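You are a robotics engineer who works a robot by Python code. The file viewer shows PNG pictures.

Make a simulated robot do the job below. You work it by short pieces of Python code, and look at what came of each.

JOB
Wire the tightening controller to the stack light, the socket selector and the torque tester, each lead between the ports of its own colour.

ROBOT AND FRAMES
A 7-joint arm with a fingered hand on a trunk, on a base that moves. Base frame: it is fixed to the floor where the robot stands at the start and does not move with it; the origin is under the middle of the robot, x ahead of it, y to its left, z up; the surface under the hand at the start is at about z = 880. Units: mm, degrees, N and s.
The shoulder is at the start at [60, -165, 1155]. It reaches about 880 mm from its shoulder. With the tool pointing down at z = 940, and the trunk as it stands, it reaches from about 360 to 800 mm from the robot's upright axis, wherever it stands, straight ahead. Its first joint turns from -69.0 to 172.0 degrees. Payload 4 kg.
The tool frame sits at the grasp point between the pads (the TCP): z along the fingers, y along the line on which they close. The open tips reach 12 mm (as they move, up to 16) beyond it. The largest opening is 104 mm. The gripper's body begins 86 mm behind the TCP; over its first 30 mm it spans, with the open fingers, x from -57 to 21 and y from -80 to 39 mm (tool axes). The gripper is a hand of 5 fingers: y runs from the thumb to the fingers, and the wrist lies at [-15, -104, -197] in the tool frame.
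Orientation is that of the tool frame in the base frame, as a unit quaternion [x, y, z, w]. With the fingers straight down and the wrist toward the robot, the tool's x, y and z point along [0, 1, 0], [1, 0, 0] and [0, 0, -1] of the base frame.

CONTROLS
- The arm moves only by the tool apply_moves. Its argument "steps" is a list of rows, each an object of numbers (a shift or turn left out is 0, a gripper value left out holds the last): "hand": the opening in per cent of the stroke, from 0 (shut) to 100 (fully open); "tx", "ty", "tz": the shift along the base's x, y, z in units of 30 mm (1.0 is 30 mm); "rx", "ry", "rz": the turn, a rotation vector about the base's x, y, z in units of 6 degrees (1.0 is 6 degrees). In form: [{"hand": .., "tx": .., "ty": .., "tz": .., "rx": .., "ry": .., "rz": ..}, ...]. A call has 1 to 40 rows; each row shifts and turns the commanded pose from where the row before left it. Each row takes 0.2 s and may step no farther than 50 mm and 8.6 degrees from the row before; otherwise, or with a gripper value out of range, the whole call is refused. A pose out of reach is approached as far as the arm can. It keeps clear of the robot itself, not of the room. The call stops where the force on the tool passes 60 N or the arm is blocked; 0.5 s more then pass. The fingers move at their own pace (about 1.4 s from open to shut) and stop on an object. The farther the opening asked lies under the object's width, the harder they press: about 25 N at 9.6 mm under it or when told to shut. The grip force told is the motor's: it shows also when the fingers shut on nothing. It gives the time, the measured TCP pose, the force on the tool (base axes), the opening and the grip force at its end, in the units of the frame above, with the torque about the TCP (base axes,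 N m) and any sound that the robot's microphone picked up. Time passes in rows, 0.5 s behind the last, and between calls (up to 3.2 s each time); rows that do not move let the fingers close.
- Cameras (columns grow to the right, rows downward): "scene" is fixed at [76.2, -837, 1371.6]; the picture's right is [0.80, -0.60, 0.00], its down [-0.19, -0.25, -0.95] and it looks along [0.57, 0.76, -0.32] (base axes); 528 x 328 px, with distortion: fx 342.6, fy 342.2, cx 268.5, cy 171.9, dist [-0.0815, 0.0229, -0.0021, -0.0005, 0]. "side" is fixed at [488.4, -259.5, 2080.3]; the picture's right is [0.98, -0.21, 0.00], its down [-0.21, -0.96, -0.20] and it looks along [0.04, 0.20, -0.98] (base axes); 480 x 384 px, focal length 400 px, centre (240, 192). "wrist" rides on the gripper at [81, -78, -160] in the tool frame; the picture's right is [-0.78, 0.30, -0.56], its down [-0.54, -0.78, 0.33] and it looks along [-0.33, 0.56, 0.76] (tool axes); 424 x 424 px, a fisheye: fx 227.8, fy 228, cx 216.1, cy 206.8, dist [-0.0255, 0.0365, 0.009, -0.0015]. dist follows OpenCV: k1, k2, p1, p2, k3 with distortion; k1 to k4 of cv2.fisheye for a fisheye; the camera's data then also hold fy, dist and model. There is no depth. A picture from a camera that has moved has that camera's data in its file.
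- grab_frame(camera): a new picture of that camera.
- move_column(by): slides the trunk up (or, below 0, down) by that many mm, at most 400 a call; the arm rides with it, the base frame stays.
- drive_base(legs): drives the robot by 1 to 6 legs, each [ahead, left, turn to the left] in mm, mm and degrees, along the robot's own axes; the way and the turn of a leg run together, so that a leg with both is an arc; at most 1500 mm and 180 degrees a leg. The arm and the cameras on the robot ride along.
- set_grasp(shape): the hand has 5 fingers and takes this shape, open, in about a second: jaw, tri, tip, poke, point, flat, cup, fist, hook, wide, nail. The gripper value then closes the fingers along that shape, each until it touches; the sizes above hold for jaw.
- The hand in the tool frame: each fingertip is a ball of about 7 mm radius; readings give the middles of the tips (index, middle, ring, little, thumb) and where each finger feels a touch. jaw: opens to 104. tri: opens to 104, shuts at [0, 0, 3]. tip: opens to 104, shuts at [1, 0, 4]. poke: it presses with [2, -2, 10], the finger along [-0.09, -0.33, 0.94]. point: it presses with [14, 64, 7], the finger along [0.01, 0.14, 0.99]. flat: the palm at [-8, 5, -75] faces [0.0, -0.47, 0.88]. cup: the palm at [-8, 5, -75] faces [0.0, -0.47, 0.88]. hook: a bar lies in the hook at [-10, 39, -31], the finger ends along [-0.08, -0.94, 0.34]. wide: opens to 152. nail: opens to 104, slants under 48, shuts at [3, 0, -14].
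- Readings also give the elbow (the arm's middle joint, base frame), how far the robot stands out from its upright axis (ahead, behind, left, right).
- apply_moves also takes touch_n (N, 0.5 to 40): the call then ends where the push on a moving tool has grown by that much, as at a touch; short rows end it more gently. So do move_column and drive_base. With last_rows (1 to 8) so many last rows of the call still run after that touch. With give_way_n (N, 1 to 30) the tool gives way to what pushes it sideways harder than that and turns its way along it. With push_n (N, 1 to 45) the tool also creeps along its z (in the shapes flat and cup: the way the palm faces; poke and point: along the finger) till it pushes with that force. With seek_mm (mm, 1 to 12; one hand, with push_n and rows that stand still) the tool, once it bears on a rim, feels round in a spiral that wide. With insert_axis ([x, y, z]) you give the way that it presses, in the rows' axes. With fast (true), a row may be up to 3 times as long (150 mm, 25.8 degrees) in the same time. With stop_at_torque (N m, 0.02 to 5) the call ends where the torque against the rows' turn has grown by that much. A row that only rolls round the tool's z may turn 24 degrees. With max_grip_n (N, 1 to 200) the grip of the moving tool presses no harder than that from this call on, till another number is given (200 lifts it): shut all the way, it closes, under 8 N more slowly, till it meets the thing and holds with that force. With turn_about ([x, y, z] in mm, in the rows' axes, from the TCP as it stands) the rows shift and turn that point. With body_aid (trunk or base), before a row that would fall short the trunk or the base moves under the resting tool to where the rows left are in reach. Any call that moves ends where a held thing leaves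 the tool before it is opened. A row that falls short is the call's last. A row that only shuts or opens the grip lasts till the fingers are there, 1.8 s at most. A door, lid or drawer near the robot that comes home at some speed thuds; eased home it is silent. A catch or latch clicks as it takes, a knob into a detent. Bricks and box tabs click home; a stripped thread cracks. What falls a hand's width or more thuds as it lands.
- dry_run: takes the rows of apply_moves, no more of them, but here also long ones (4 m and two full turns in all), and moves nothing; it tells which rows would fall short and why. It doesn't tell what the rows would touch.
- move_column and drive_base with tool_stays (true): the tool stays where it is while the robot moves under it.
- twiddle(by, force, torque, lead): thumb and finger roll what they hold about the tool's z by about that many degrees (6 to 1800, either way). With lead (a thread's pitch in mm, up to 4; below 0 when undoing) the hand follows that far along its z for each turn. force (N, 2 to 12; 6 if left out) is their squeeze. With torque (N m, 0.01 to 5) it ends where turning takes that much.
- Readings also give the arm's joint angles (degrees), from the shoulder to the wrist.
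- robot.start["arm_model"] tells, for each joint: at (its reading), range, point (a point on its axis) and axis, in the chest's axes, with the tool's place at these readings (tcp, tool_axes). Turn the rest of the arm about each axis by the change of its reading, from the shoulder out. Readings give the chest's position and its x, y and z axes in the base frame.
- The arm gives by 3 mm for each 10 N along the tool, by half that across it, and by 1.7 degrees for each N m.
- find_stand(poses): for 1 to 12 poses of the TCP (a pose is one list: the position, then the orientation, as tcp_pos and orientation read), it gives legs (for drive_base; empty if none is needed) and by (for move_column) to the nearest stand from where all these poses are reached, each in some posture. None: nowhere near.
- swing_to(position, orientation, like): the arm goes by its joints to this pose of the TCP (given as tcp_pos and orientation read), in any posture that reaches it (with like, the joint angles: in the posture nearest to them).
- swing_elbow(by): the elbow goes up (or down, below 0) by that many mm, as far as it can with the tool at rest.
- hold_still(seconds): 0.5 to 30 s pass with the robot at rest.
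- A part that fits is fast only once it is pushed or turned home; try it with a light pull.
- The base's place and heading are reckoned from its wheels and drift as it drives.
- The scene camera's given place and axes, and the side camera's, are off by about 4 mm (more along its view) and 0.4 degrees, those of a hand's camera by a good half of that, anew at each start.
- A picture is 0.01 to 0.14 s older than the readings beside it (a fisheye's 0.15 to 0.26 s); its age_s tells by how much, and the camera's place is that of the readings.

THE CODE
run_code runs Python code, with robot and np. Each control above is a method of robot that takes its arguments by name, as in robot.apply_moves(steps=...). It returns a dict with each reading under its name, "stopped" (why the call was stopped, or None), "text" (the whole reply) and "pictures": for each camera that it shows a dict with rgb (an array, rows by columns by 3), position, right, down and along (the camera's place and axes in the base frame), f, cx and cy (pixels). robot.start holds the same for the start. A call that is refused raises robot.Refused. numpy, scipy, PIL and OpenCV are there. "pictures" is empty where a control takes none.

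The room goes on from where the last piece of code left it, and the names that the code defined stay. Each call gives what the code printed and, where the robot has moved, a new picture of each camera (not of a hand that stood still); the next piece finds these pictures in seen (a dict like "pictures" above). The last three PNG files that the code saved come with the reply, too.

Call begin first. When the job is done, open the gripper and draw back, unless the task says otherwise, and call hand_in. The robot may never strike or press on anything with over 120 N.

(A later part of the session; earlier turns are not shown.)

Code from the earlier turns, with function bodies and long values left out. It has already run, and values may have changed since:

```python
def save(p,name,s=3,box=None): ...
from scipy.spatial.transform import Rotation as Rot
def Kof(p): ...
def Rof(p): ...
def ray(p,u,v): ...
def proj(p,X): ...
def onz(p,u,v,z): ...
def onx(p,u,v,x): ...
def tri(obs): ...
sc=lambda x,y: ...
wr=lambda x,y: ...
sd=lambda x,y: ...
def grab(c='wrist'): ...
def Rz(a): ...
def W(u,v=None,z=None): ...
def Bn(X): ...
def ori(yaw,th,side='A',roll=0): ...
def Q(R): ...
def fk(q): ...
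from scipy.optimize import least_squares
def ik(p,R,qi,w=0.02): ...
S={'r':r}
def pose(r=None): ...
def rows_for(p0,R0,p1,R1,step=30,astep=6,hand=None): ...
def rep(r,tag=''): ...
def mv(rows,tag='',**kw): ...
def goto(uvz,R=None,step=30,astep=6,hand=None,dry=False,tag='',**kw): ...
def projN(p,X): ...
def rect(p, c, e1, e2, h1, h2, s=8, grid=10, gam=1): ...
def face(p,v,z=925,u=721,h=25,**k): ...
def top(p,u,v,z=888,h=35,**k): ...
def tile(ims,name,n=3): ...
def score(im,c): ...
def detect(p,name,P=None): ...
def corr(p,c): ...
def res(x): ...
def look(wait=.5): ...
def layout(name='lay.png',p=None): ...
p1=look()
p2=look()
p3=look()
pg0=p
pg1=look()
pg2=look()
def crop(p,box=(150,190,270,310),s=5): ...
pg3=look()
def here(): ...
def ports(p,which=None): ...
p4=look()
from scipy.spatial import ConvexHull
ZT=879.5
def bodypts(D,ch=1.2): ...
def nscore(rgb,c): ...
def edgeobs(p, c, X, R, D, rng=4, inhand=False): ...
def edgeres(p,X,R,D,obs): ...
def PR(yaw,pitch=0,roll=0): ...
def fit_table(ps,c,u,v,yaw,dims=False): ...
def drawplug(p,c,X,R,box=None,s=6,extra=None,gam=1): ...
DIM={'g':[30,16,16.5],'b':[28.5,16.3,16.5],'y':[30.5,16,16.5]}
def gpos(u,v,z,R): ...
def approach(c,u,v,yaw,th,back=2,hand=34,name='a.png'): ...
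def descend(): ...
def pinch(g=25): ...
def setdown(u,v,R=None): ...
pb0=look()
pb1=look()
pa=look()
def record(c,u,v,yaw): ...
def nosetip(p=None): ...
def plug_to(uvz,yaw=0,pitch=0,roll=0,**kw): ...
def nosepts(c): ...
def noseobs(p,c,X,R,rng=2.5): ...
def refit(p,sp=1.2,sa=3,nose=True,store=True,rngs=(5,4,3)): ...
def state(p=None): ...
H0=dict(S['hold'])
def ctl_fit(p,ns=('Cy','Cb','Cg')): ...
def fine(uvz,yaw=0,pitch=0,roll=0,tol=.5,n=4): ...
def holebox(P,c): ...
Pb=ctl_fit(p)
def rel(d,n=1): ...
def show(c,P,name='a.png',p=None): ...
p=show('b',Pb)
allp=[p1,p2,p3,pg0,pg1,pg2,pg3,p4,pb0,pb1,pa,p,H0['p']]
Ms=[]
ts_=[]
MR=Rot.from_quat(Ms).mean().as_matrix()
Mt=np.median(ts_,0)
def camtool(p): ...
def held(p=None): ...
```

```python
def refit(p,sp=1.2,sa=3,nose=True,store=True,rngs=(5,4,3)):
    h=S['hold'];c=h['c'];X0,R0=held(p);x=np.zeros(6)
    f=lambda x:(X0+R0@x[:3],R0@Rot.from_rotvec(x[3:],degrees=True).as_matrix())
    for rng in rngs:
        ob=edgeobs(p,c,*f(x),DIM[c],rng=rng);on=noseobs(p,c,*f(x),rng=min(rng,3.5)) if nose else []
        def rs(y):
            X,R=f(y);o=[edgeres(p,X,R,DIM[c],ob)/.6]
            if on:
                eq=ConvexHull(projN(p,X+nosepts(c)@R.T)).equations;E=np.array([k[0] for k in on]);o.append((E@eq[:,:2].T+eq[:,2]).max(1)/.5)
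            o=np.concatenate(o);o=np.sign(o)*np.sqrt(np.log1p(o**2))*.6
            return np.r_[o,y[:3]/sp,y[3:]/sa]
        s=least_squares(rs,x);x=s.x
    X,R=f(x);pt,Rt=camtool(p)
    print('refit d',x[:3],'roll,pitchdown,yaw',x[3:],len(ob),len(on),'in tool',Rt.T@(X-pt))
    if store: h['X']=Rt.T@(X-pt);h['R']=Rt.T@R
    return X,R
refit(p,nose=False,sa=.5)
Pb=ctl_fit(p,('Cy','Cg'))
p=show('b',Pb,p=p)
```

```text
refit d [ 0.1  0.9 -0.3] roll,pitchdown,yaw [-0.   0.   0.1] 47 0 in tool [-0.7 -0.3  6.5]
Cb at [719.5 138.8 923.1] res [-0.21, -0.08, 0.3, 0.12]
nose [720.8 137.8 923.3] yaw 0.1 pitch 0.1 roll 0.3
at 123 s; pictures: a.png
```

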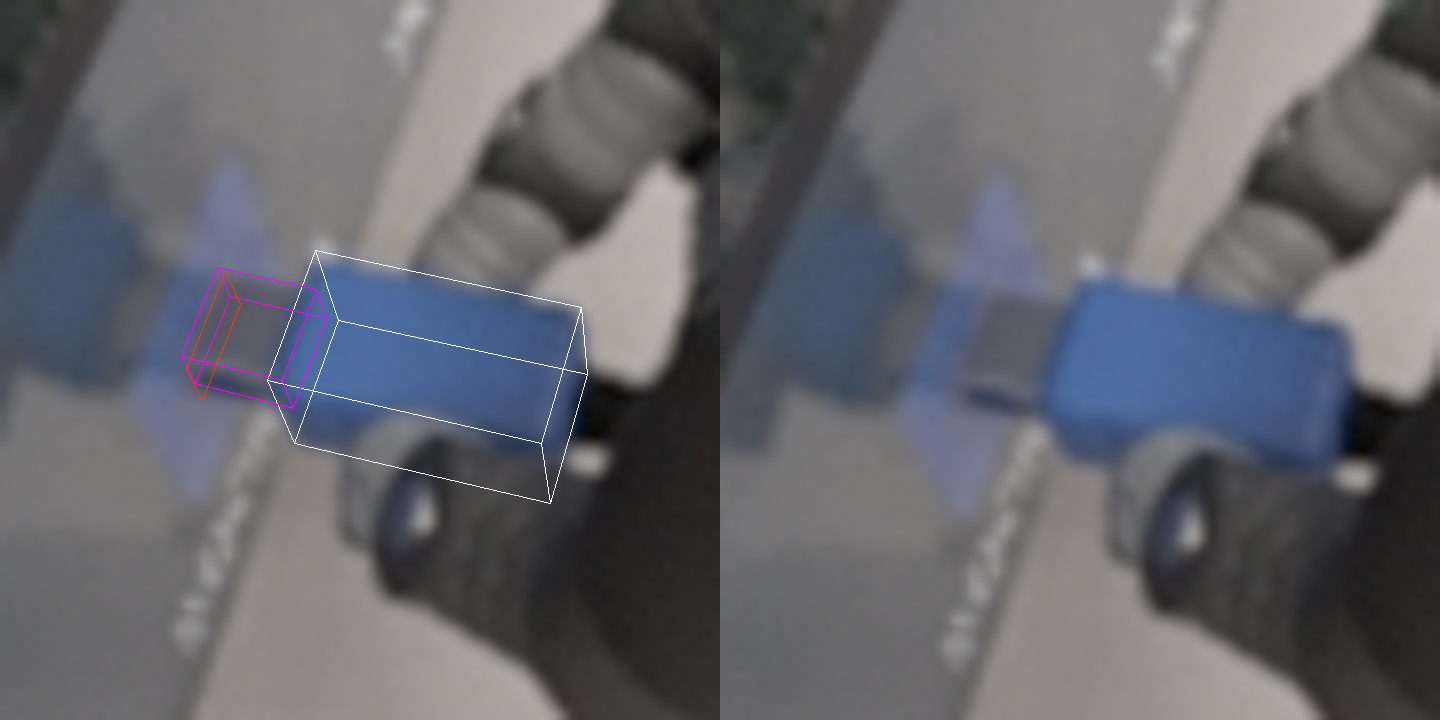

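```python
U=W(1,0,0).tolist()
mv(rel([0,.5,0]))
r=mv([{}]*10,push_n=12,seek_mm=3,insert_axis=U)
print(r['text'])
p=show('b',Pb)
```

```text
t 123.5 uvz [689.3 136.5 929.2] yaw -0.9 th 41.1 roll 0.5 F [-1.1  0.2 -0.8] w 15.7 g 24.7 q [ 105   46 -125   96 -132   86   -6]
   !! None ['touch: [[1.6, 7.7, 2.9], -, -, -, [0.1, -9.7, 1.6]]']
 t 127.5 uvz [694.8 138.2 929.2] yaw -1.3 th 40.2 roll 0.3 F [-5.2  0.3 -0.1] w 15.4 g 25.3 q [ 104   45 -124   94 -131   86   -8]
   !! stopped in row 10: it sank and bears again, or is held from two sides; the commanded pose is now the measured one ['touch: [[1.5, 9.2, 3.1], -, -, -, [0.2, -8.7, 1.7]]', 'the tool went since the first touch: [4.4, -0.1, 0.7]', 'stopped in row 10: it sank and bears again, or is held from two sides; the commanded pose is now the measured one']
time_s: 127.5
tcp_pos: [708.0, 25.3, 929.2]
orientation: [0.935, -0.087, 0.342, 0.029]
contact_force: [-4.4, 1.5, -1.0]
mean force: [-5.1, 1.16, -0.12]
ft_torque: [-0.01, 0.05, 0.05]
width: 15.4
grasp_force: 25.3
shape: tip
fingertips: [[1.5, 11.8, 3.3], [-9.2, -3.1, -60.0], [-24.9, -4.0, -66.0], [-37.5, -5.9, -68.8], [0.0, -13.8, 1.4]]
touch: [[1.5, 9.2, 3.1], -, -, -, [0.2, -8.7, 1.7]]
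joint angles: [104.4, 44.9, -124.1, 94.1, -131.1, 85.7, -7.8]
elbow: [363.3, -38.3, 1200.9]
joints allow a turn about the tool's z of: [210.0, -50.0]
the tool went since the first touch: [4.4, -0.1, 0.7]
trunk travel left (down, up): [-645.0, 265.0]
robot x, y, heading: [54.3, 355.6, 0.0]
stands out: [667.0, 240.0, 240.0, 477.0]
chest position: [58.8, 353.4, 1149.8]
chest axes: [[1.0, 0.002, -0.002], [-0.002, 1.0, 0.0027], [0.002, -0.0027, 1.0]]
stopped in row 10: it sank and bears again, or is held from two sides; the commanded pose is now the measured one
nose [725.9 137.6 923.7] yaw -0.3 pitch -0.8 roll 0.3
at 128 s; pictures: scene, wrist, side, a.png
```

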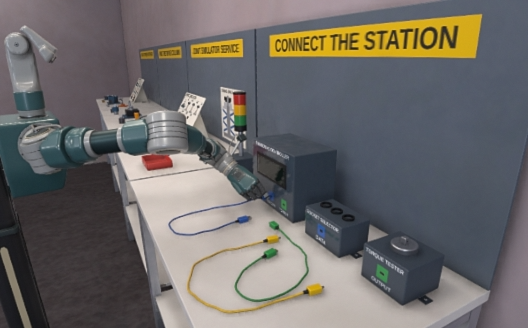

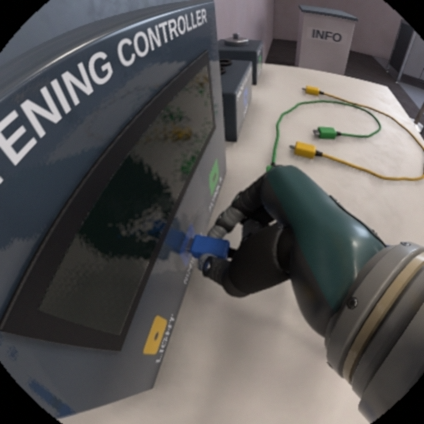

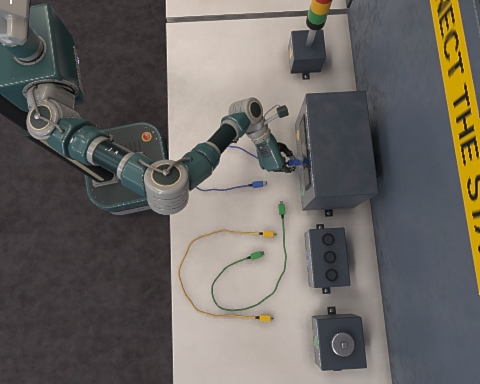

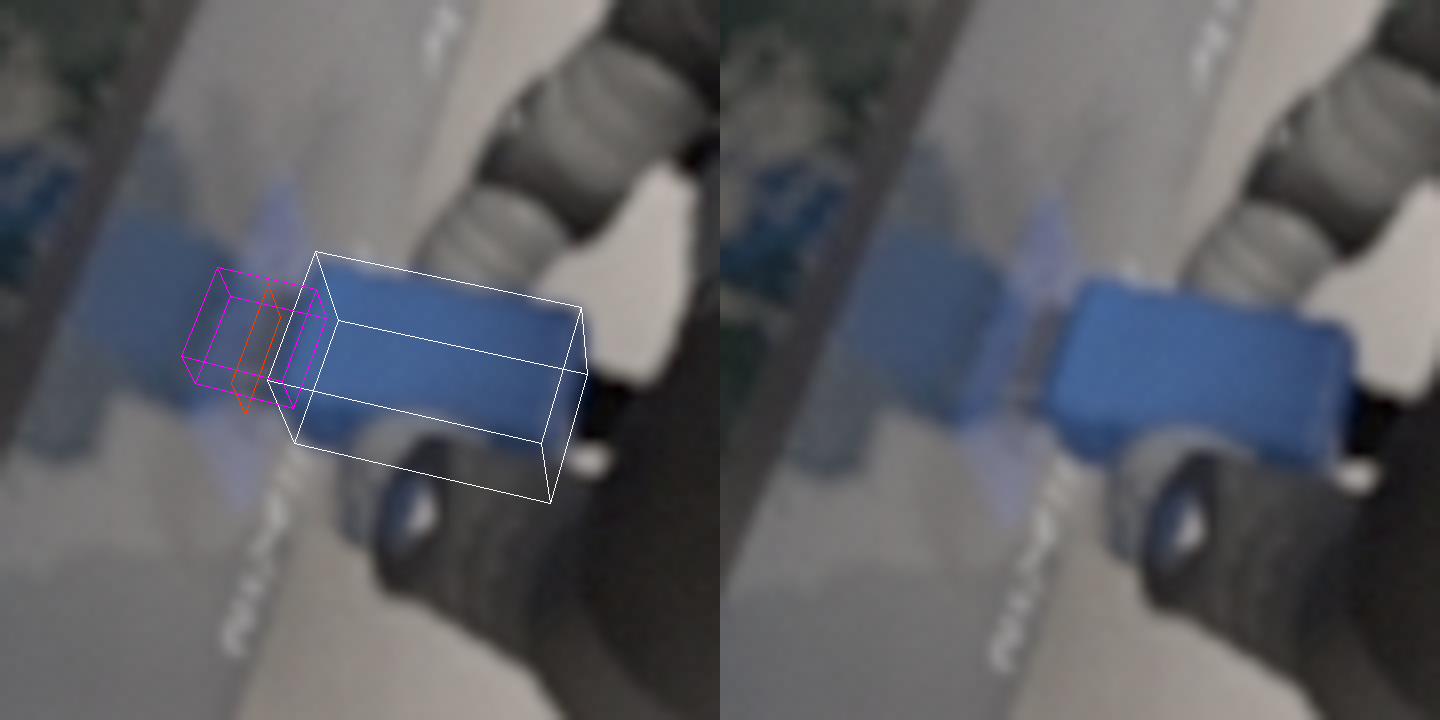

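```python
def FF(r): return Bn(r.get('mean force',r['contact_force']))
for i in range(7):
    r=mv(rel([1.5,0,0],2)+[{}]*2)
    if FF(r)[0]<-22 or 'sound' in r['text'] or r['stopped']: break
p=show('b',Pb)
```

```text
t 128.9 uvz [695.2 138.1 929.3] yaw -1.4 th 40.2 roll 0.3 F [-7.   0.9 -0.4] w 15.4 g 24.8 q [ 104   45 -124   94 -131   86   -8]
   !! None ['touch: [[1.4, 8.5, 3.0], -, -, -, [-0.4, -9.1, 1.9]]']
 t 129.8 uvz [695.1 137.1 930.4] yaw -1.4 th 40.2 roll 0.3 F [-9.5  0.9  0.5] w 15.4 g 25.2 q [ 104   45 -124   94 -131   86   -8]
   !! None ['touch: [[1.2, 9.2, 2.7], -, -, -, [0.4, -9.7, 1.8]]']
 t 130.7 uvz [695.5 137.2 930.4] yaw -1.4 th 39.9 roll 0.3 F [-12.3   1.1   0.9] w 15.1 g 24.6 q [ 104   44 -124   93 -131   85   -8]
   !! None ['touch: [[0.7, 9.5, 2.7], -, -, -, [0.2, -9.1, 1.9]]']
 t 131.6 uvz [696.5 137.1 930.9] yaw -1.4 th 39.9 roll 0.3 F [-14.2   1.3   0.3] w 15.1 g 24.4 q [ 104   44 -124   93 -131   85   -8]
   !! None ['touch: [[2.0, 9.4, 2.8], -, -, -, [-0.5, -9.8, 2.3]]']
 t 132.6 uvz [700.7 136.5 929.6] yaw -1.4 th 40.0 roll 0.3 F [-12.3   1.2   0.1] w 15.6 g 24.6 q [ 104   44 -124   92 -131   85   -9]
   !! None ['touch: [[0.4, 7.8, 4.0], -, -, -, [-0.6, -10.1, 2.1]]', 'heard: snap']
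 t 133.5 uvz [700.9 136.6 929.2] yaw -1.4 th 40.0 roll 0.3 F [-13.1   1.4   0. ] w 15.6 g 24.9 q [ 104   44 -124   92 -131   85   -9]
   !! None ['touch: [[0.5, 8.0, 2.7], -, -, -, [1.0, -9.8, 1.7]]']
 t 134.4 uvz [701.2 136.6 929.3] yaw -1.3 th 39.9 roll 0.3 F [-15.4   1.2  -0.5] w 15.6 g 24.9 q [ 104   44 -124   92 -130   85   -9]
   !! None ['touch: [[0.9, 7.2, 3.6], -, -, -, [0.5, -9.2, 1.9]]']
nose [730.  136.  923.5] yaw -0.4 pitch -1.2 roll 0.2
at 135 s; pictures: scene, wrist, side, a.png
```

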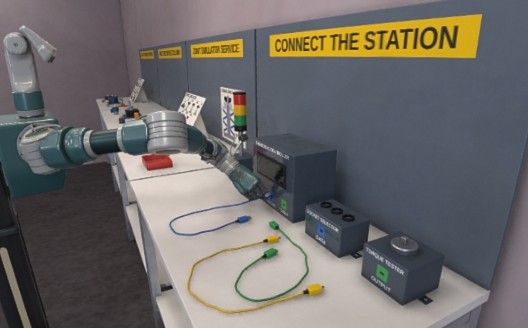

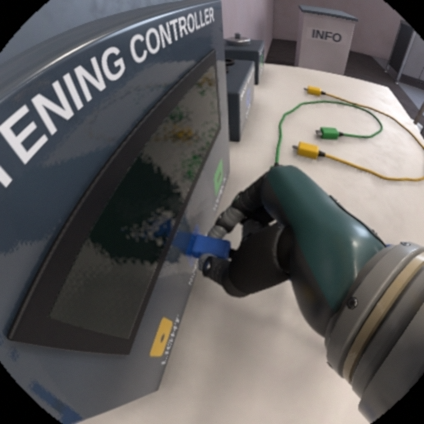

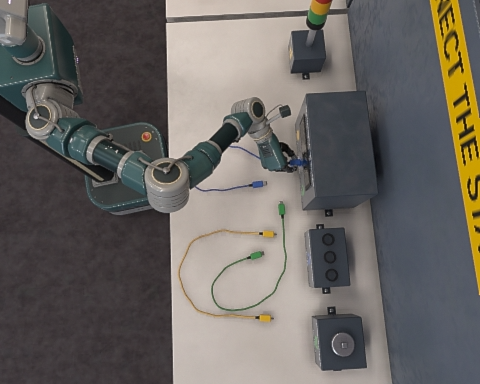

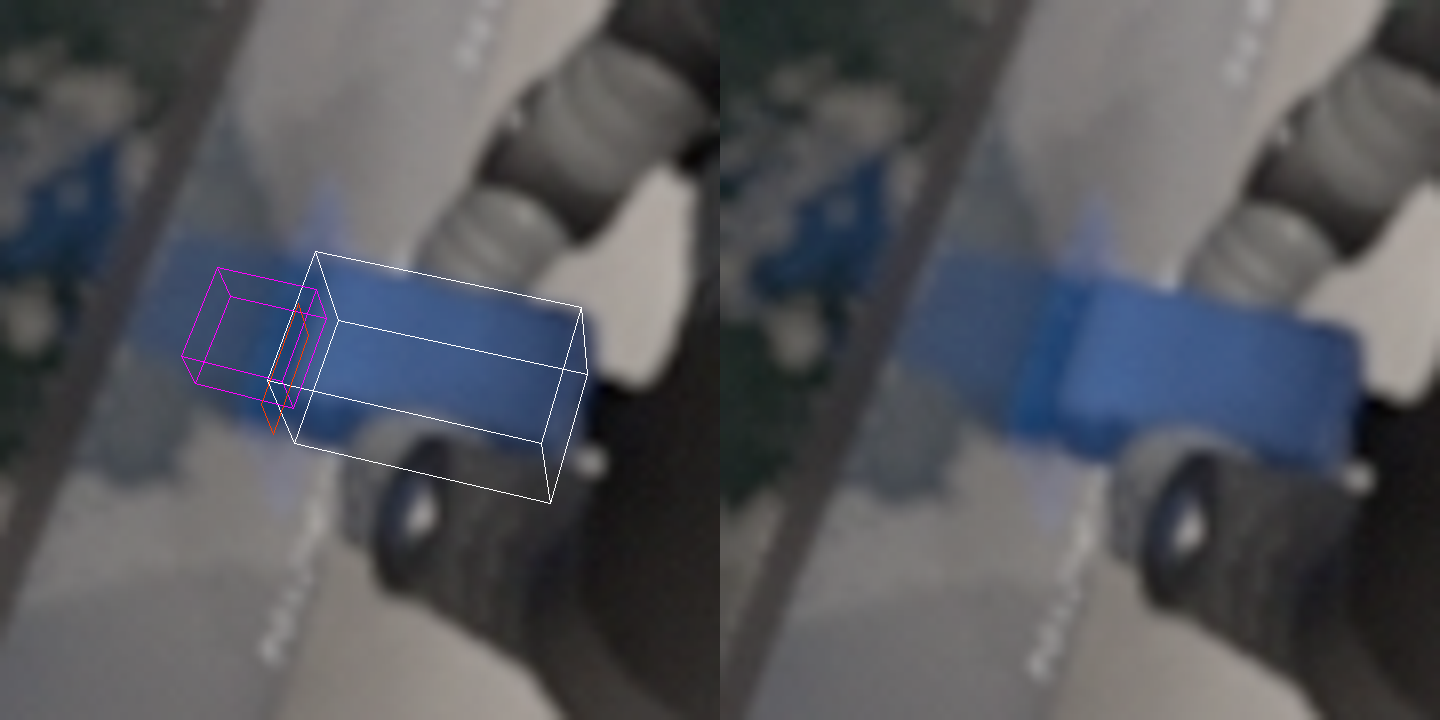

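```python
def unload(target=0,n=8):
    for i in range(n):
        r=robot.hold_still(seconds=.5);S['r']=r;F=FF(r)
        e=F-[target,0,0]
        if abs(e).max()<1.0: break
        d=np.clip(e*[.4,.25,.25],-2.5,2.5);mv(rel(d,2))
    print('F',F,'at',here())
def release(back=35):
    mv([{'hand':24},{'hand':30},{}])
    mv(rel([-back*.6,0,back*.8],5))
unload(0);unload(3.0,4);unload(0)
release(45)
goto([640,110,990],ori(0,45))
p=look();save(p,'a.png',3);layout()
```

```text
t 136.0 uvz [700.8 136.6 929.1] yaw -1.4 th 40.0 roll 0.3 F [-11.5   0.9   0.2] w 15.6 g 24.9 q [ 104   44 -124   92 -131   85   -9]
   !! None ['touch: [[1.3, 8.0, 3.0], -, -, -, [0.0, -8.4, 1.8]]']
 t 137.1 uvz [698.8 138.4 927.7] yaw -1.5 th 40.0 roll 0.2 F [-7.3 -0.5 -0.7] w 15.6 g 24.9 q [ 104   44 -124   93 -131   85   -8]
   !! None ['touch: [[0.9, 9.3, 2.7], -, -, -, [0.7, -9.1, 1.5]]']
 t 138.2 uvz [698.4 137.7 928.5] yaw -1.4 th 40.2 roll 0.2 F [-3.3 -0.5 -1.1] w 15.6 g 25.1 q [ 104   44 -124   93 -131   85   -8]
   !! None ['touch: [[0.2, 9.3, 3.2], -, -, -, [1.5, -9.0, 1.9]]']
 t 139.2 uvz [698.1 137.6 928.5] yaw -1.3 th 40.2 roll 0.2 F [-1.2  0.6 -0.9] w 15.6 g 24.7 q [ 104   45 -124   94 -131   86   -8]
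   !! None ['touch: [[0.8, 7.5, 3.7], -, -, -, [2.4, -10.1, 2.0]]']
 t 141.1 uvz [698.4 137.2 928.4] yaw -1.2 th 40.3 roll 0.3 F [ 2.9  0.4 -0.7] w 15.2 g 25.3 q [ 104   45 -124   94 -132   86   -8]
   !! None ['touch: [[0.5, 8.1, 3.0], -, -, -, [1.8, -10.7, 1.6]]']
 t 142.2 uvz [698.9 137.2 928.6] yaw -1.2 th 40.3 roll 0.3 F [-0.4 -0.2 -0.1] w 15.2 g 25.2 q [ 104   45 -124   94 -131   86   -8]
   !! None ['touch: [[1.0, 7.7, 3.0], -, -, -, [1.3, -9.6, 2.0]]']
F [ 0.7  1.  -0.7] at [698.1 137.7 929.1]
 t 143.7 uvz [698.2 137.7 929.2] yaw -1.3 th 40.3 roll 0.4 F [1.2 0.6 0.3] w 15.3 g 25.0 q [ 104   45 -124   94 -131   86   -8]
   !! None ['touch: [[1.1, 8.1, 3.4], -, -, -, [0.6, -10.2, 2.6]]']
F [2.2 0.3 0.2] at [698.2 137.8 929.2]
 t 145.2 uvz [698.2 137.8 929.3] yaw -1.3 th 40.3 roll 0.4 F [3.1 0.2 0.3] w 15.2 g 24.6 q [ 104   45 -124   94 -131   86   -8]
   !! None ['touch: [[0.5, 7.9, 3.0], -, -, -, [1.1, -9.8, 2.1]]']
 t 146.2 uvz [698.5 137.6 929.4] yaw -1.3 th 40.3 roll 0.4 F [0.5 0.2 1.4] w 15.1 g 25.2 q [ 104   45 -124   93 -131   85   -8]
   !! None ['touch: [[1.0, 8.2, 3.1], -, -, -, [1.5, -9.8, 1.3]]']
F [0.5 0.3 0.4] at [698.5 137.5 929.5]
 t 148.7 uvz [698.5 137.4 929.4] yaw -1.3 th 40.3 roll 0.4 F [-0.   0.2  0. ] w 29.4 g 0.1 q [ 104   45 -124   93 -131   85   -8]
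 t 150.3 uvz [673.1 138.  965. ] yaw -1.3 th 40.3 roll 0.4 F [-0.3  0.7 -1. ] w 29.4 g 0.0 q [ 109   48 -123  101 -130   90   -9]
 t 151.1 uvz [640.2 112.3 989.1] yaw -0.2 th 44.9 roll -0.1 F [ 0.2 -0.2 -0.8] w 29.4 g 0.2 q [ 113   57 -124  112 -136   93   -7]
at 152 s; pictures: scene, wrist, side, a.png, lay.png
```

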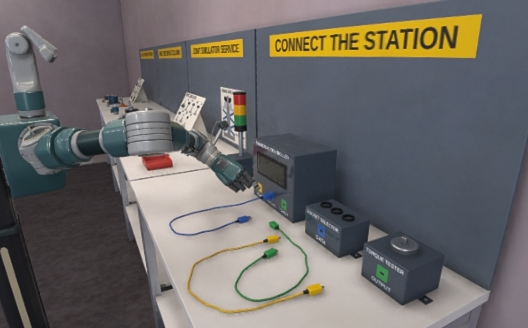

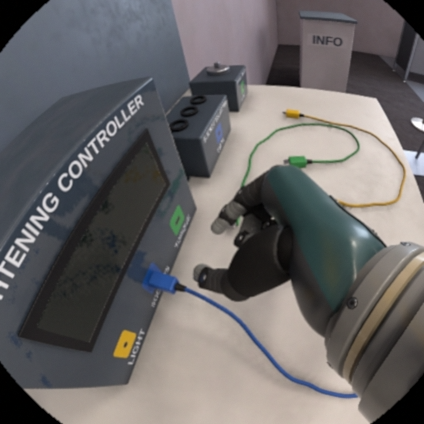

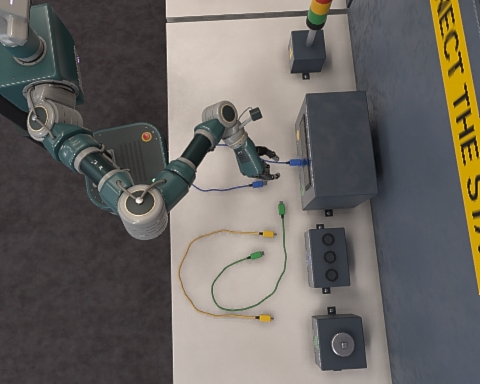

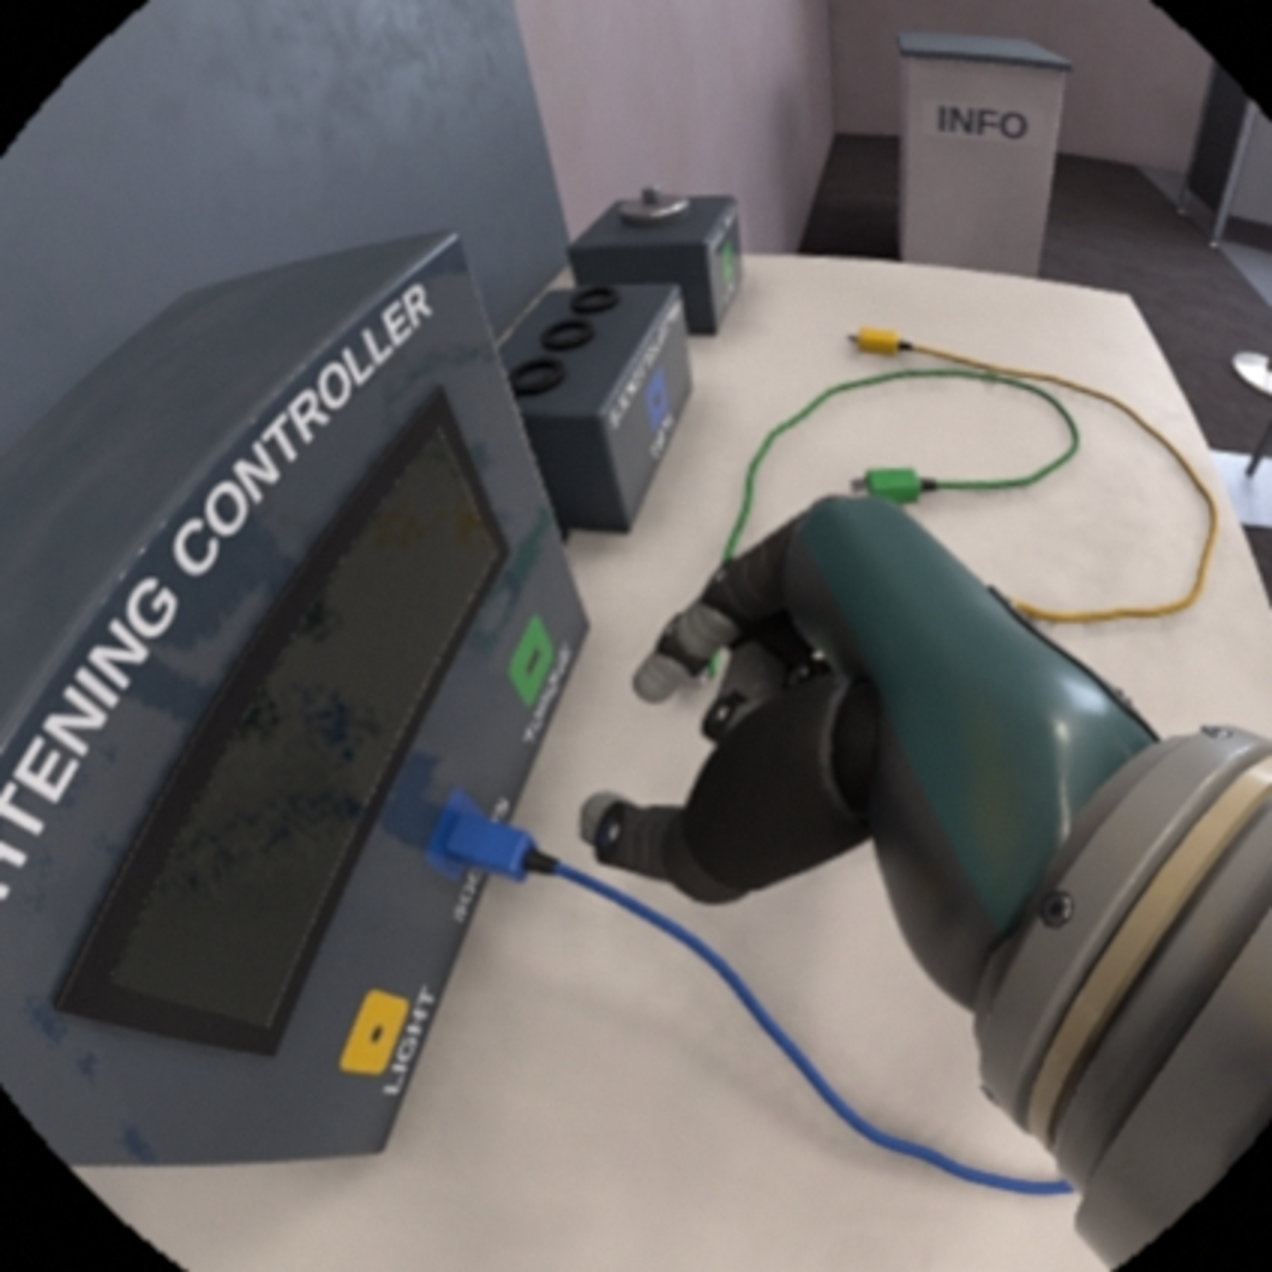

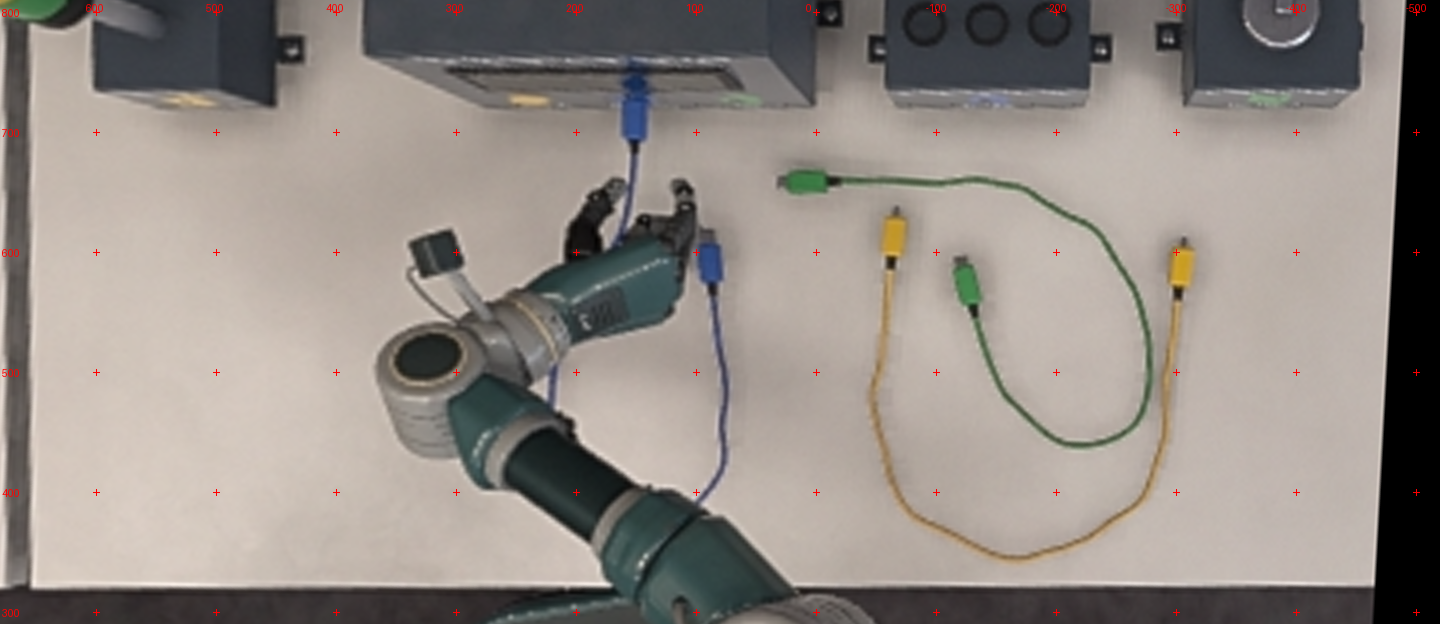

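```python
def record(c,u,v,yaw):
    p=look();x,n,e=fit_table([p],c,u,v,yaw);pt,Rt=camtool(p)
    X=W(x[0],x[1],ZT+x[5]/2);R=PR(x[2])
    S['hold']=dict(c=c,X=Rt.T@(X-pt),R=Rt.T@R,p=p);print('held',x[:3],n,round(e,2),'in tool',S['hold']['X'])
    return drawplug(p,c,X,R)
goto([600,-68,980],ori(-6,22))
x=approach('y',612,-68,-6,22,back=0)
r=descend()
```

```text
t 153.6 uvz [599.8 -70.1 982.4] yaw -5.8 th 22.1 roll 0.1 F [ 0.4 -0.2 -1.3] w 29.4 g 0.0 q [ 118   75 -122   98 -125   92  -45]
 t 155.2 uvz [612.2 -66.2 926. ] yaw -5.7 th 22.2 roll 0.2 F [-0.4  0.3  0.6] w 32.6 g 0.0 q [ 111   72 -124   95 -127   85  -40]
plug [610.4 -67.6  -5.5] [44] 0.05470711958173524
 t 156.7 uvz [608.3 -68.1 904.1] yaw -5.9 th 21.9 roll -0.2 F [1.  0.2 0.8] w 32.6 g 0.1 q [ 108   72 -124   95 -128   83  -38]
plug [611.1 -67.3  -5.3] [65] 0.0694994057172238
 t 157.9 uvz [610.5 -67.8 898.6] yaw -5.4 th 21.8 roll -0.2 F [-0.5  0.8 -0.5] w 32.6 g 0.2 q [ 107   71 -124   94 -128   82  -38]
 t 159.8 uvz [610.1 -66.7 892.5] yaw -5.3 th 22.4 roll 0.2 F [0.3 0.1 0.5] w 32.8 g 0.1 q [ 106   72 -124   94 -129   82  -36]
   !! stopped in row 7: the force on the tool changed by as much as was asked; the commanded pose now lies on the row's line, as far along as the tool got ['touch: [-, -, -, -, [-5.3, -28.6, 12.4]]', "stopped in row 7: the force on the tool changed by as much as was asked; the commanded pose now lies on the row's line, as far along as the tool got"]
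at 160 s; pictures: scene, wrist, side, a.png
```

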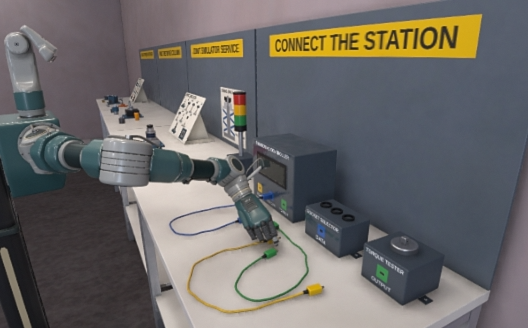

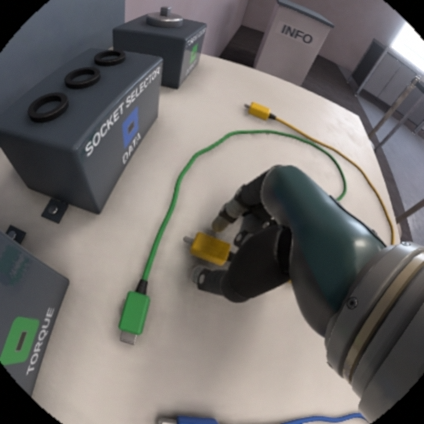

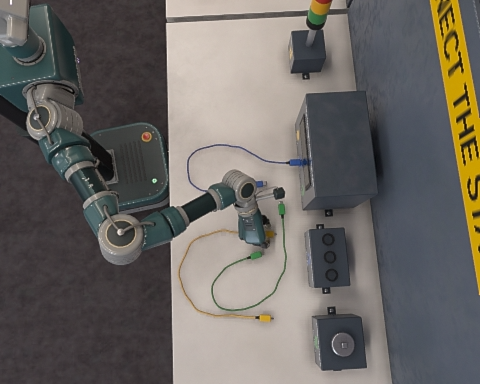

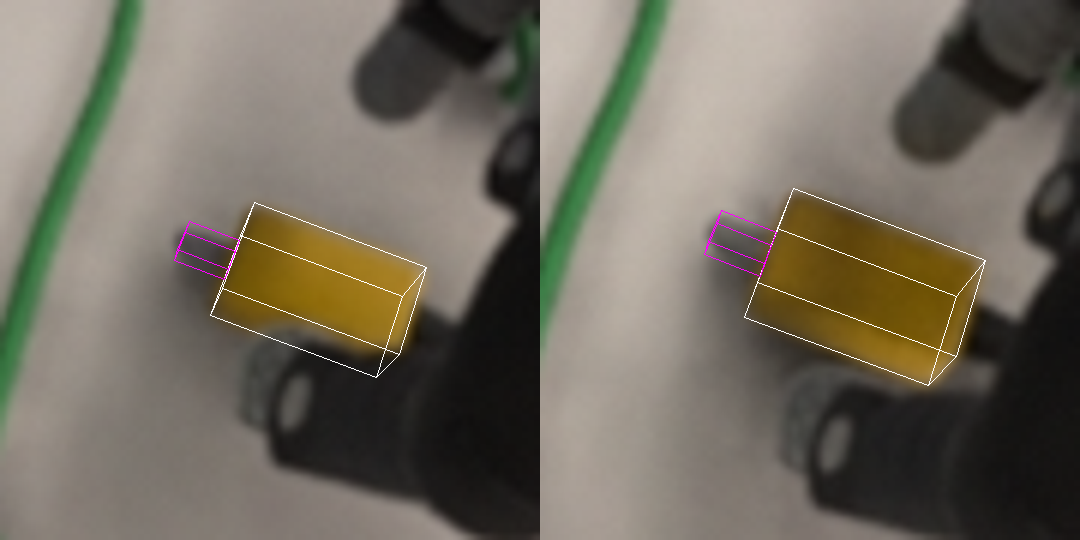

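```python
r=pinch()
goto(here()+[-10,0,50],step=10)
goto([560,-20,1040],ori(10,22),step=20)
goto([520,130,1030],ori(35,22),step=20)
goto([500,230,960],ori(45,22),step=15)
layout()
```

```text
t 160.4 uvz [610.1 -66.5 892.4] yaw -5.3 th 22.4 roll 0.1 F [-1.  -0.8 -0.2] w 35.3 g 0.1 q [ 106   72 -124   94 -129   82  -36]
 t 162.6 uvz [610.2 -66.5 892.4] yaw -5.3 th 22.4 roll 0.1 F [0.1 0.1 0.3] w 13.1 g 24.9 q [ 106   72 -124   94 -129   82  -36]
   !! None ['touch: [[0.9, 8.5, 3.5], -, -, -, [0.4, -8.8, 2.0]]']
 t 164.2 uvz [600.  -66.1 943.3] yaw -5.3 th 22.4 roll 0.1 F [ 0.8 -0.2 -0.3] w 12.9 g 25.5 q [ 112   75 -121   98 -128   88  -41]
   !! None ['touch: [[1.0, 8.8, 3.7], -, -, -, [0.0, -8.7, 2.2]]']
 t 166.0 uvz [ 560.4  -20.1 1041.1] yaw 10.2 th 21.7 roll -0.1 F [-0.1 -0.6  0.5] w 12.9 g 25.2 q [ 122   83 -112  113 -125   97  -59]
   !! None ['touch: [[0.8, 9.1, 3.1], -, -, -, [-0.1, -9.3, 1.5]]']
 t 168.1 uvz [ 519.1  129.3 1028. ] yaw 35.2 th 22.2 roll 0.2 F [-0.8 -0.6 -0.4] w 12.9 g 25.0 q [ 117   79 -109  132 -123   92  -58]
   !! None ['touch: [[1.5, 8.0, 3.0], -, -, -, [-0.1, -9.4, 1.8]]']
 t 170.4 uvz [498.5 230.1 960. ] yaw 44.7 th 21.7 roll 0.2 F [-0.6  0.   0. ] w 12.9 g 24.8 q [ 107   65 -113  137 -132   89  -42]
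   !! None ['touch: [[0.9, 8.8, 3.2], -, -, -, [0.5, -9.4, 1.7]]']
at 170 s; pictures: scene, wrist, side, lay.png
```

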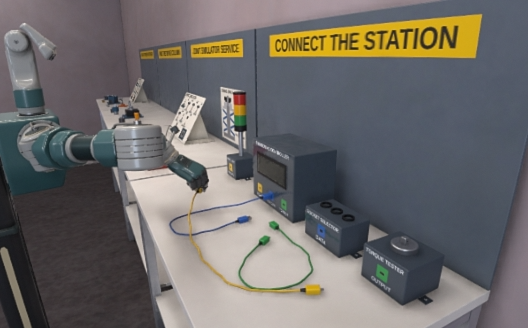

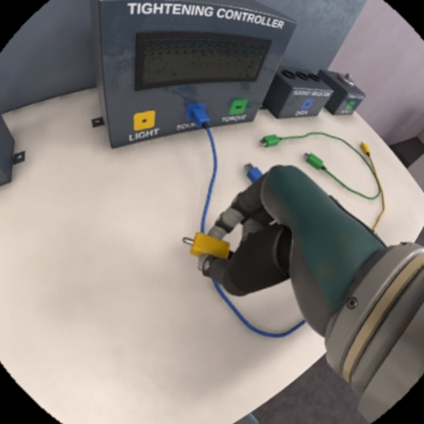

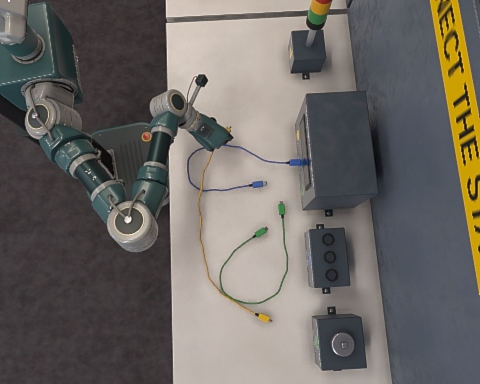

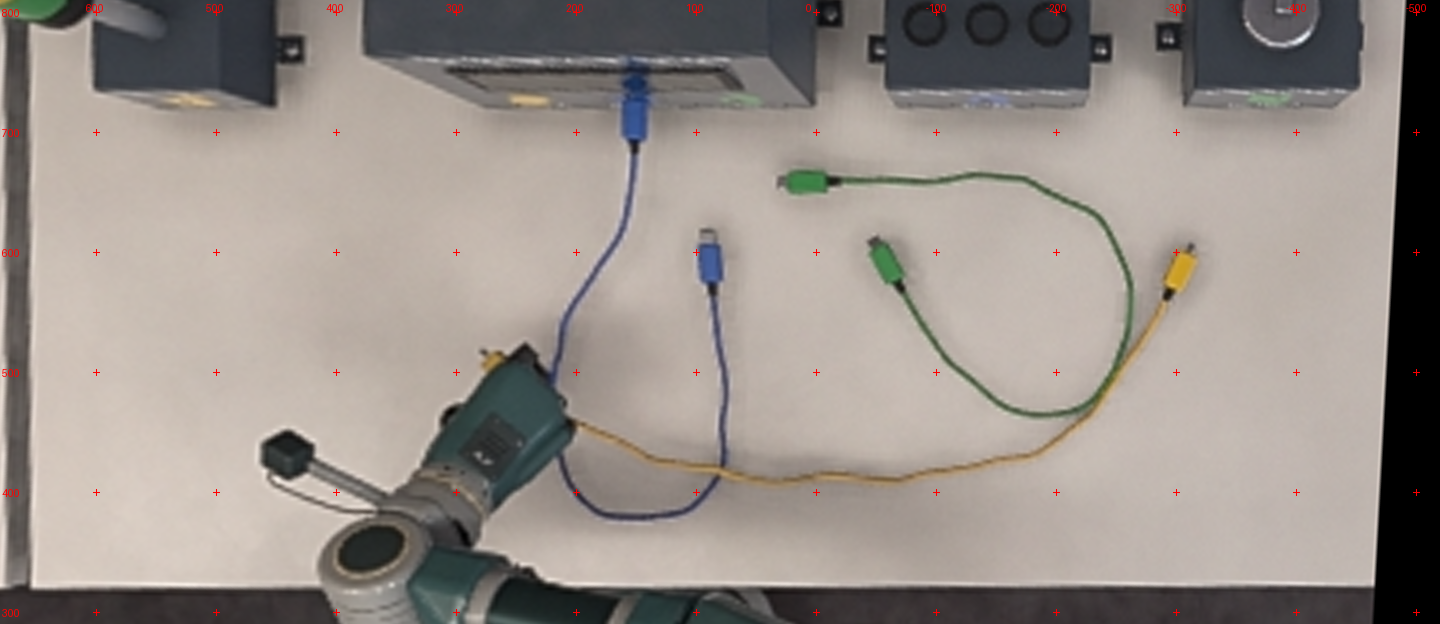

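```python
goto([492,262,915],ori(45,22),step=10)
setdown(490,268)
goto([540,100,1030],ori(10,22))
goto([560,-290,990],ori(-25,22))
p=look()
layout();tile([top(p,520,-250,z=882,h=100,s=5,grid=20)],'a.png')
```

```text
t 172.0 uvz [493.9 261.7 914.1] yaw 44.7 th 21.9 roll -0.3 F [-0.8  0.5  0. ] w 13.0 g 24.7 q [  99   56 -115  136 -139   90  -33]
   !! None ['touch: [[0.6, 8.7, 2.4], -, -, -, [1.1, -9.3, 2.5]]']
 t 172.8 uvz [490.1 269.1 903.9] yaw 44.9 th 22.0 roll -0.3 F [-0.2 -1.1 -0.6] w 13.0 g 25.0 q [  97   55 -115  136 -141   91  -31]
   !! None ['touch: [[0.8, 9.6, 2.7], -, -, -, [0.9, -9.4, 1.3]]']
 t 175.1 uvz [489.6 266.6 892.7] yaw 44.8 th 21.9 roll -0.4 F [ 0.2 -0.4  0.7] w 13.1 g 25.5 q [  99   55 -118  136 -140   89  -30]
   !! stopped in row 9: the force on the tool changed by as much as was asked; the commanded pose now lies on the row's line, as far along as the tool got ['touch: [[1.1, 8.3, 3.2], -, -, -, [1.0, -11.0, 1.9]]', "stopped in row 9: the force on the tool changed by as much as was asked; the commanded pose now lies on the row's line, as far along as the tool got"]
 t 176.8 uvz [489.8 268.2 892.3] yaw 44.7 th 22.0 roll -0.1 F [ 0.1 -0.2  0.9] w 32.0 g 0.1 q [  99   55 -118  136 -140   89  -30]
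   !! None ['touch: [[-0.6, 10.1, 1.0], -, -, -, [3.0, -10.0, 1.6]]']
 t 178.6 uvz [479.6 268.8 951.4] yaw 44.8 th 22.0 roll -0.4 F [ 0.2  0.2 -0.4] w 31.6 g 0.0 q [ 107   56 -113  139 -130   93  -34]
 t 181.0 uvz [ 540.6  100.  1028.8] yaw 10.0 th 22.2 roll 0.5 F [ 0.7 -0.5  1. ] w 31.6 g 0.1 q [ 118   69 -110  122 -119  105  -38]
 t 184.3 uvz [ 560.  -290.7  991.3] yaw -24.9 th 22.2 roll 0.1 F [-0.7  0.9  1. ] w 31.6 g 0.1 q [ 108   82 -108   69 -130   86  -60]
at 185 s; pictures: scene, wrist, side, lay.png, a.png
```

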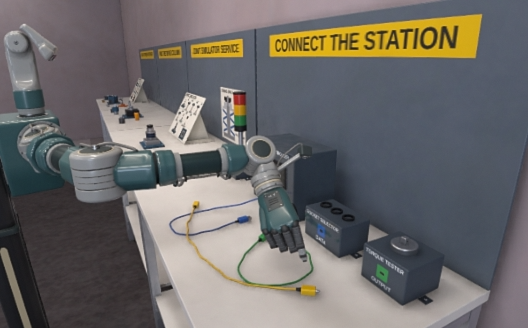

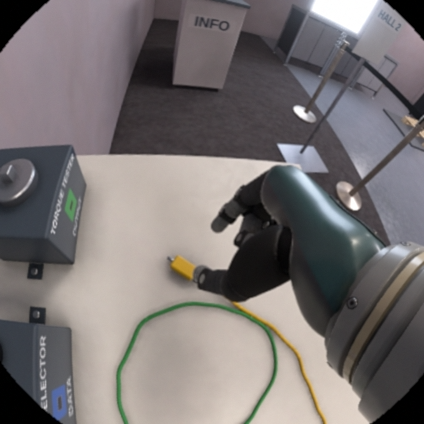

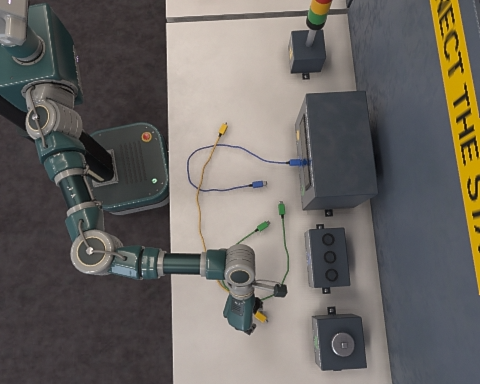

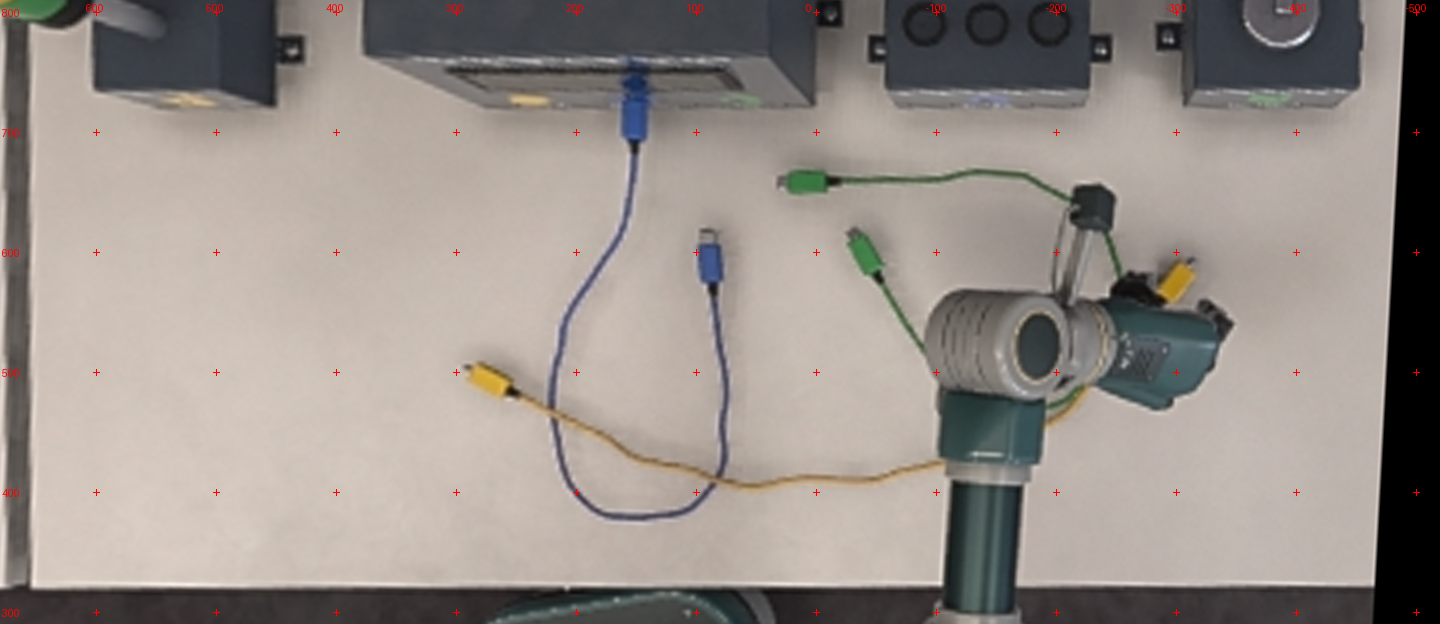

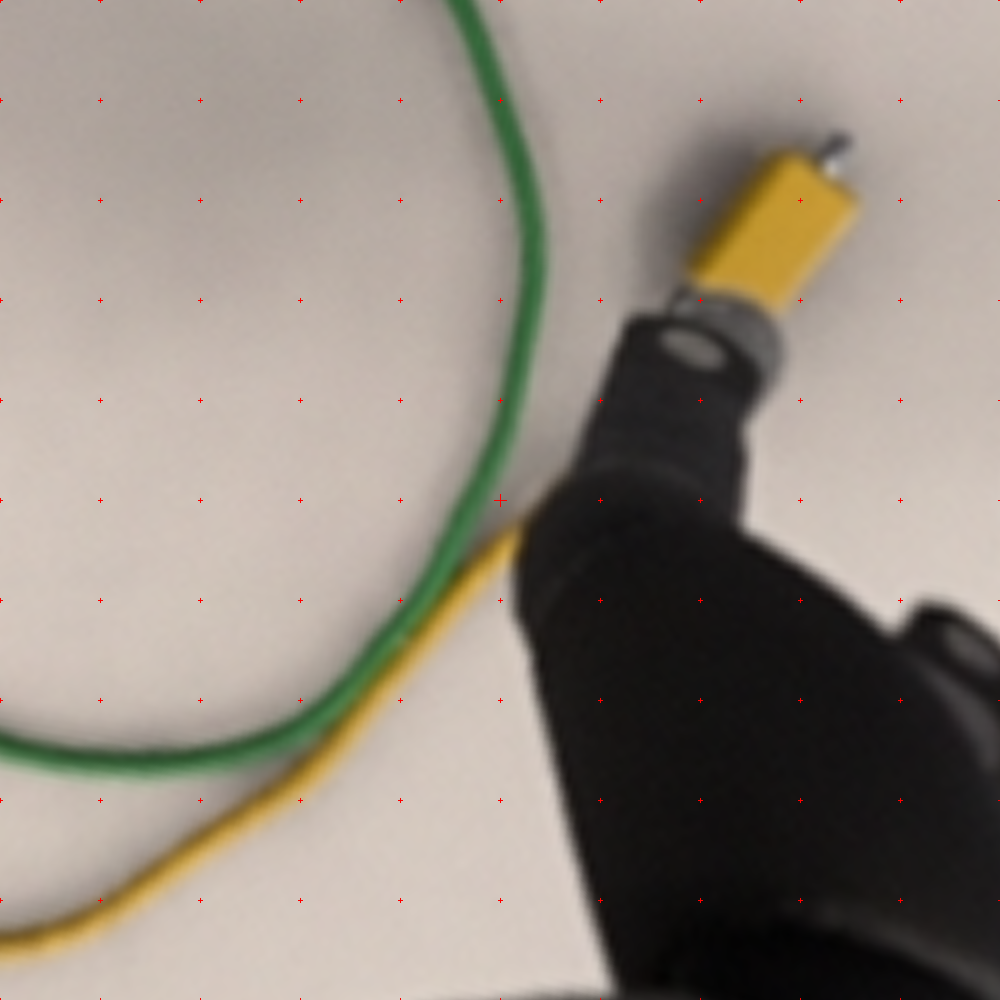

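```python
x,n,e=fit_table([p],'y',571,-304,-38);print(x,n,e)
goto([560,-295,960],ori(x[2],40),dry=True)
x=approach('y',*x[:3],40,back=1)
r=descend()
```

```text
[ 572.7 -303.1  -35.6   30.5   16.    16.5] [43] 0.2769798677719706
every row is in reach
fingertips at the last pose, as now bent (base frame): [[490.0, -400.0, 956.0], [482.0, -352.0, 990.0], [471.0, -337.0, 986.0], [462.0, -327.0, 983.0], [524.0, -364.0, 957.0]]
 t 186.6 uvz [ 570.3 -301.5  925.5] yaw -35.7 th 39.7 roll 0.1 F [-0.6  0.3 -0.2] w 32.1 g 0.0 q [  96   81 -113   73 -138   77  -26]
plug [ 573.4 -302.1  -38.3] [35] 0.04609472564817452
 t 188.2 uvz [ 570.1 -299.3  901.8] yaw -38.0 th 40.2 roll -0.2 F [-0.1  0.3  0.7] w 32.1 g 0.0 q [  93   79 -114   70 -137   76  -22]
plug [ 574.3 -302.2  -37. ] [58] 0.04773953154079891
 t 189.4 uvz [ 573.5 -302.4  898.6] yaw -37.3 th 40.1 roll -0.3 F [ 0.5 -0.4  0.3] w 32.1 g 0.0 q [  92   79 -114   70 -137   75  -22]
 t 191.4 uvz [ 572.  -300.4  891.5] yaw -37.4 th 40.0 roll -0.1 F [-0.1 -0.3  1.4] w 38.3 g 0.0 q [  91   78 -114   69 -137   74  -21]
   !! stopped in row 8: the force on the tool changed by as much as was asked; the commanded pose now lies on the row's line, as far along as the tool got ['touch: [-, -, -, -, [-5.1, -28.0, 10.8]]', "stopped in row 8: the force on the tool changed by as much as was asked; the commanded pose now lies on the row's line, as far along as the tool got"]
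at 191 s; pictures: scene, wrist, side, a.png
```

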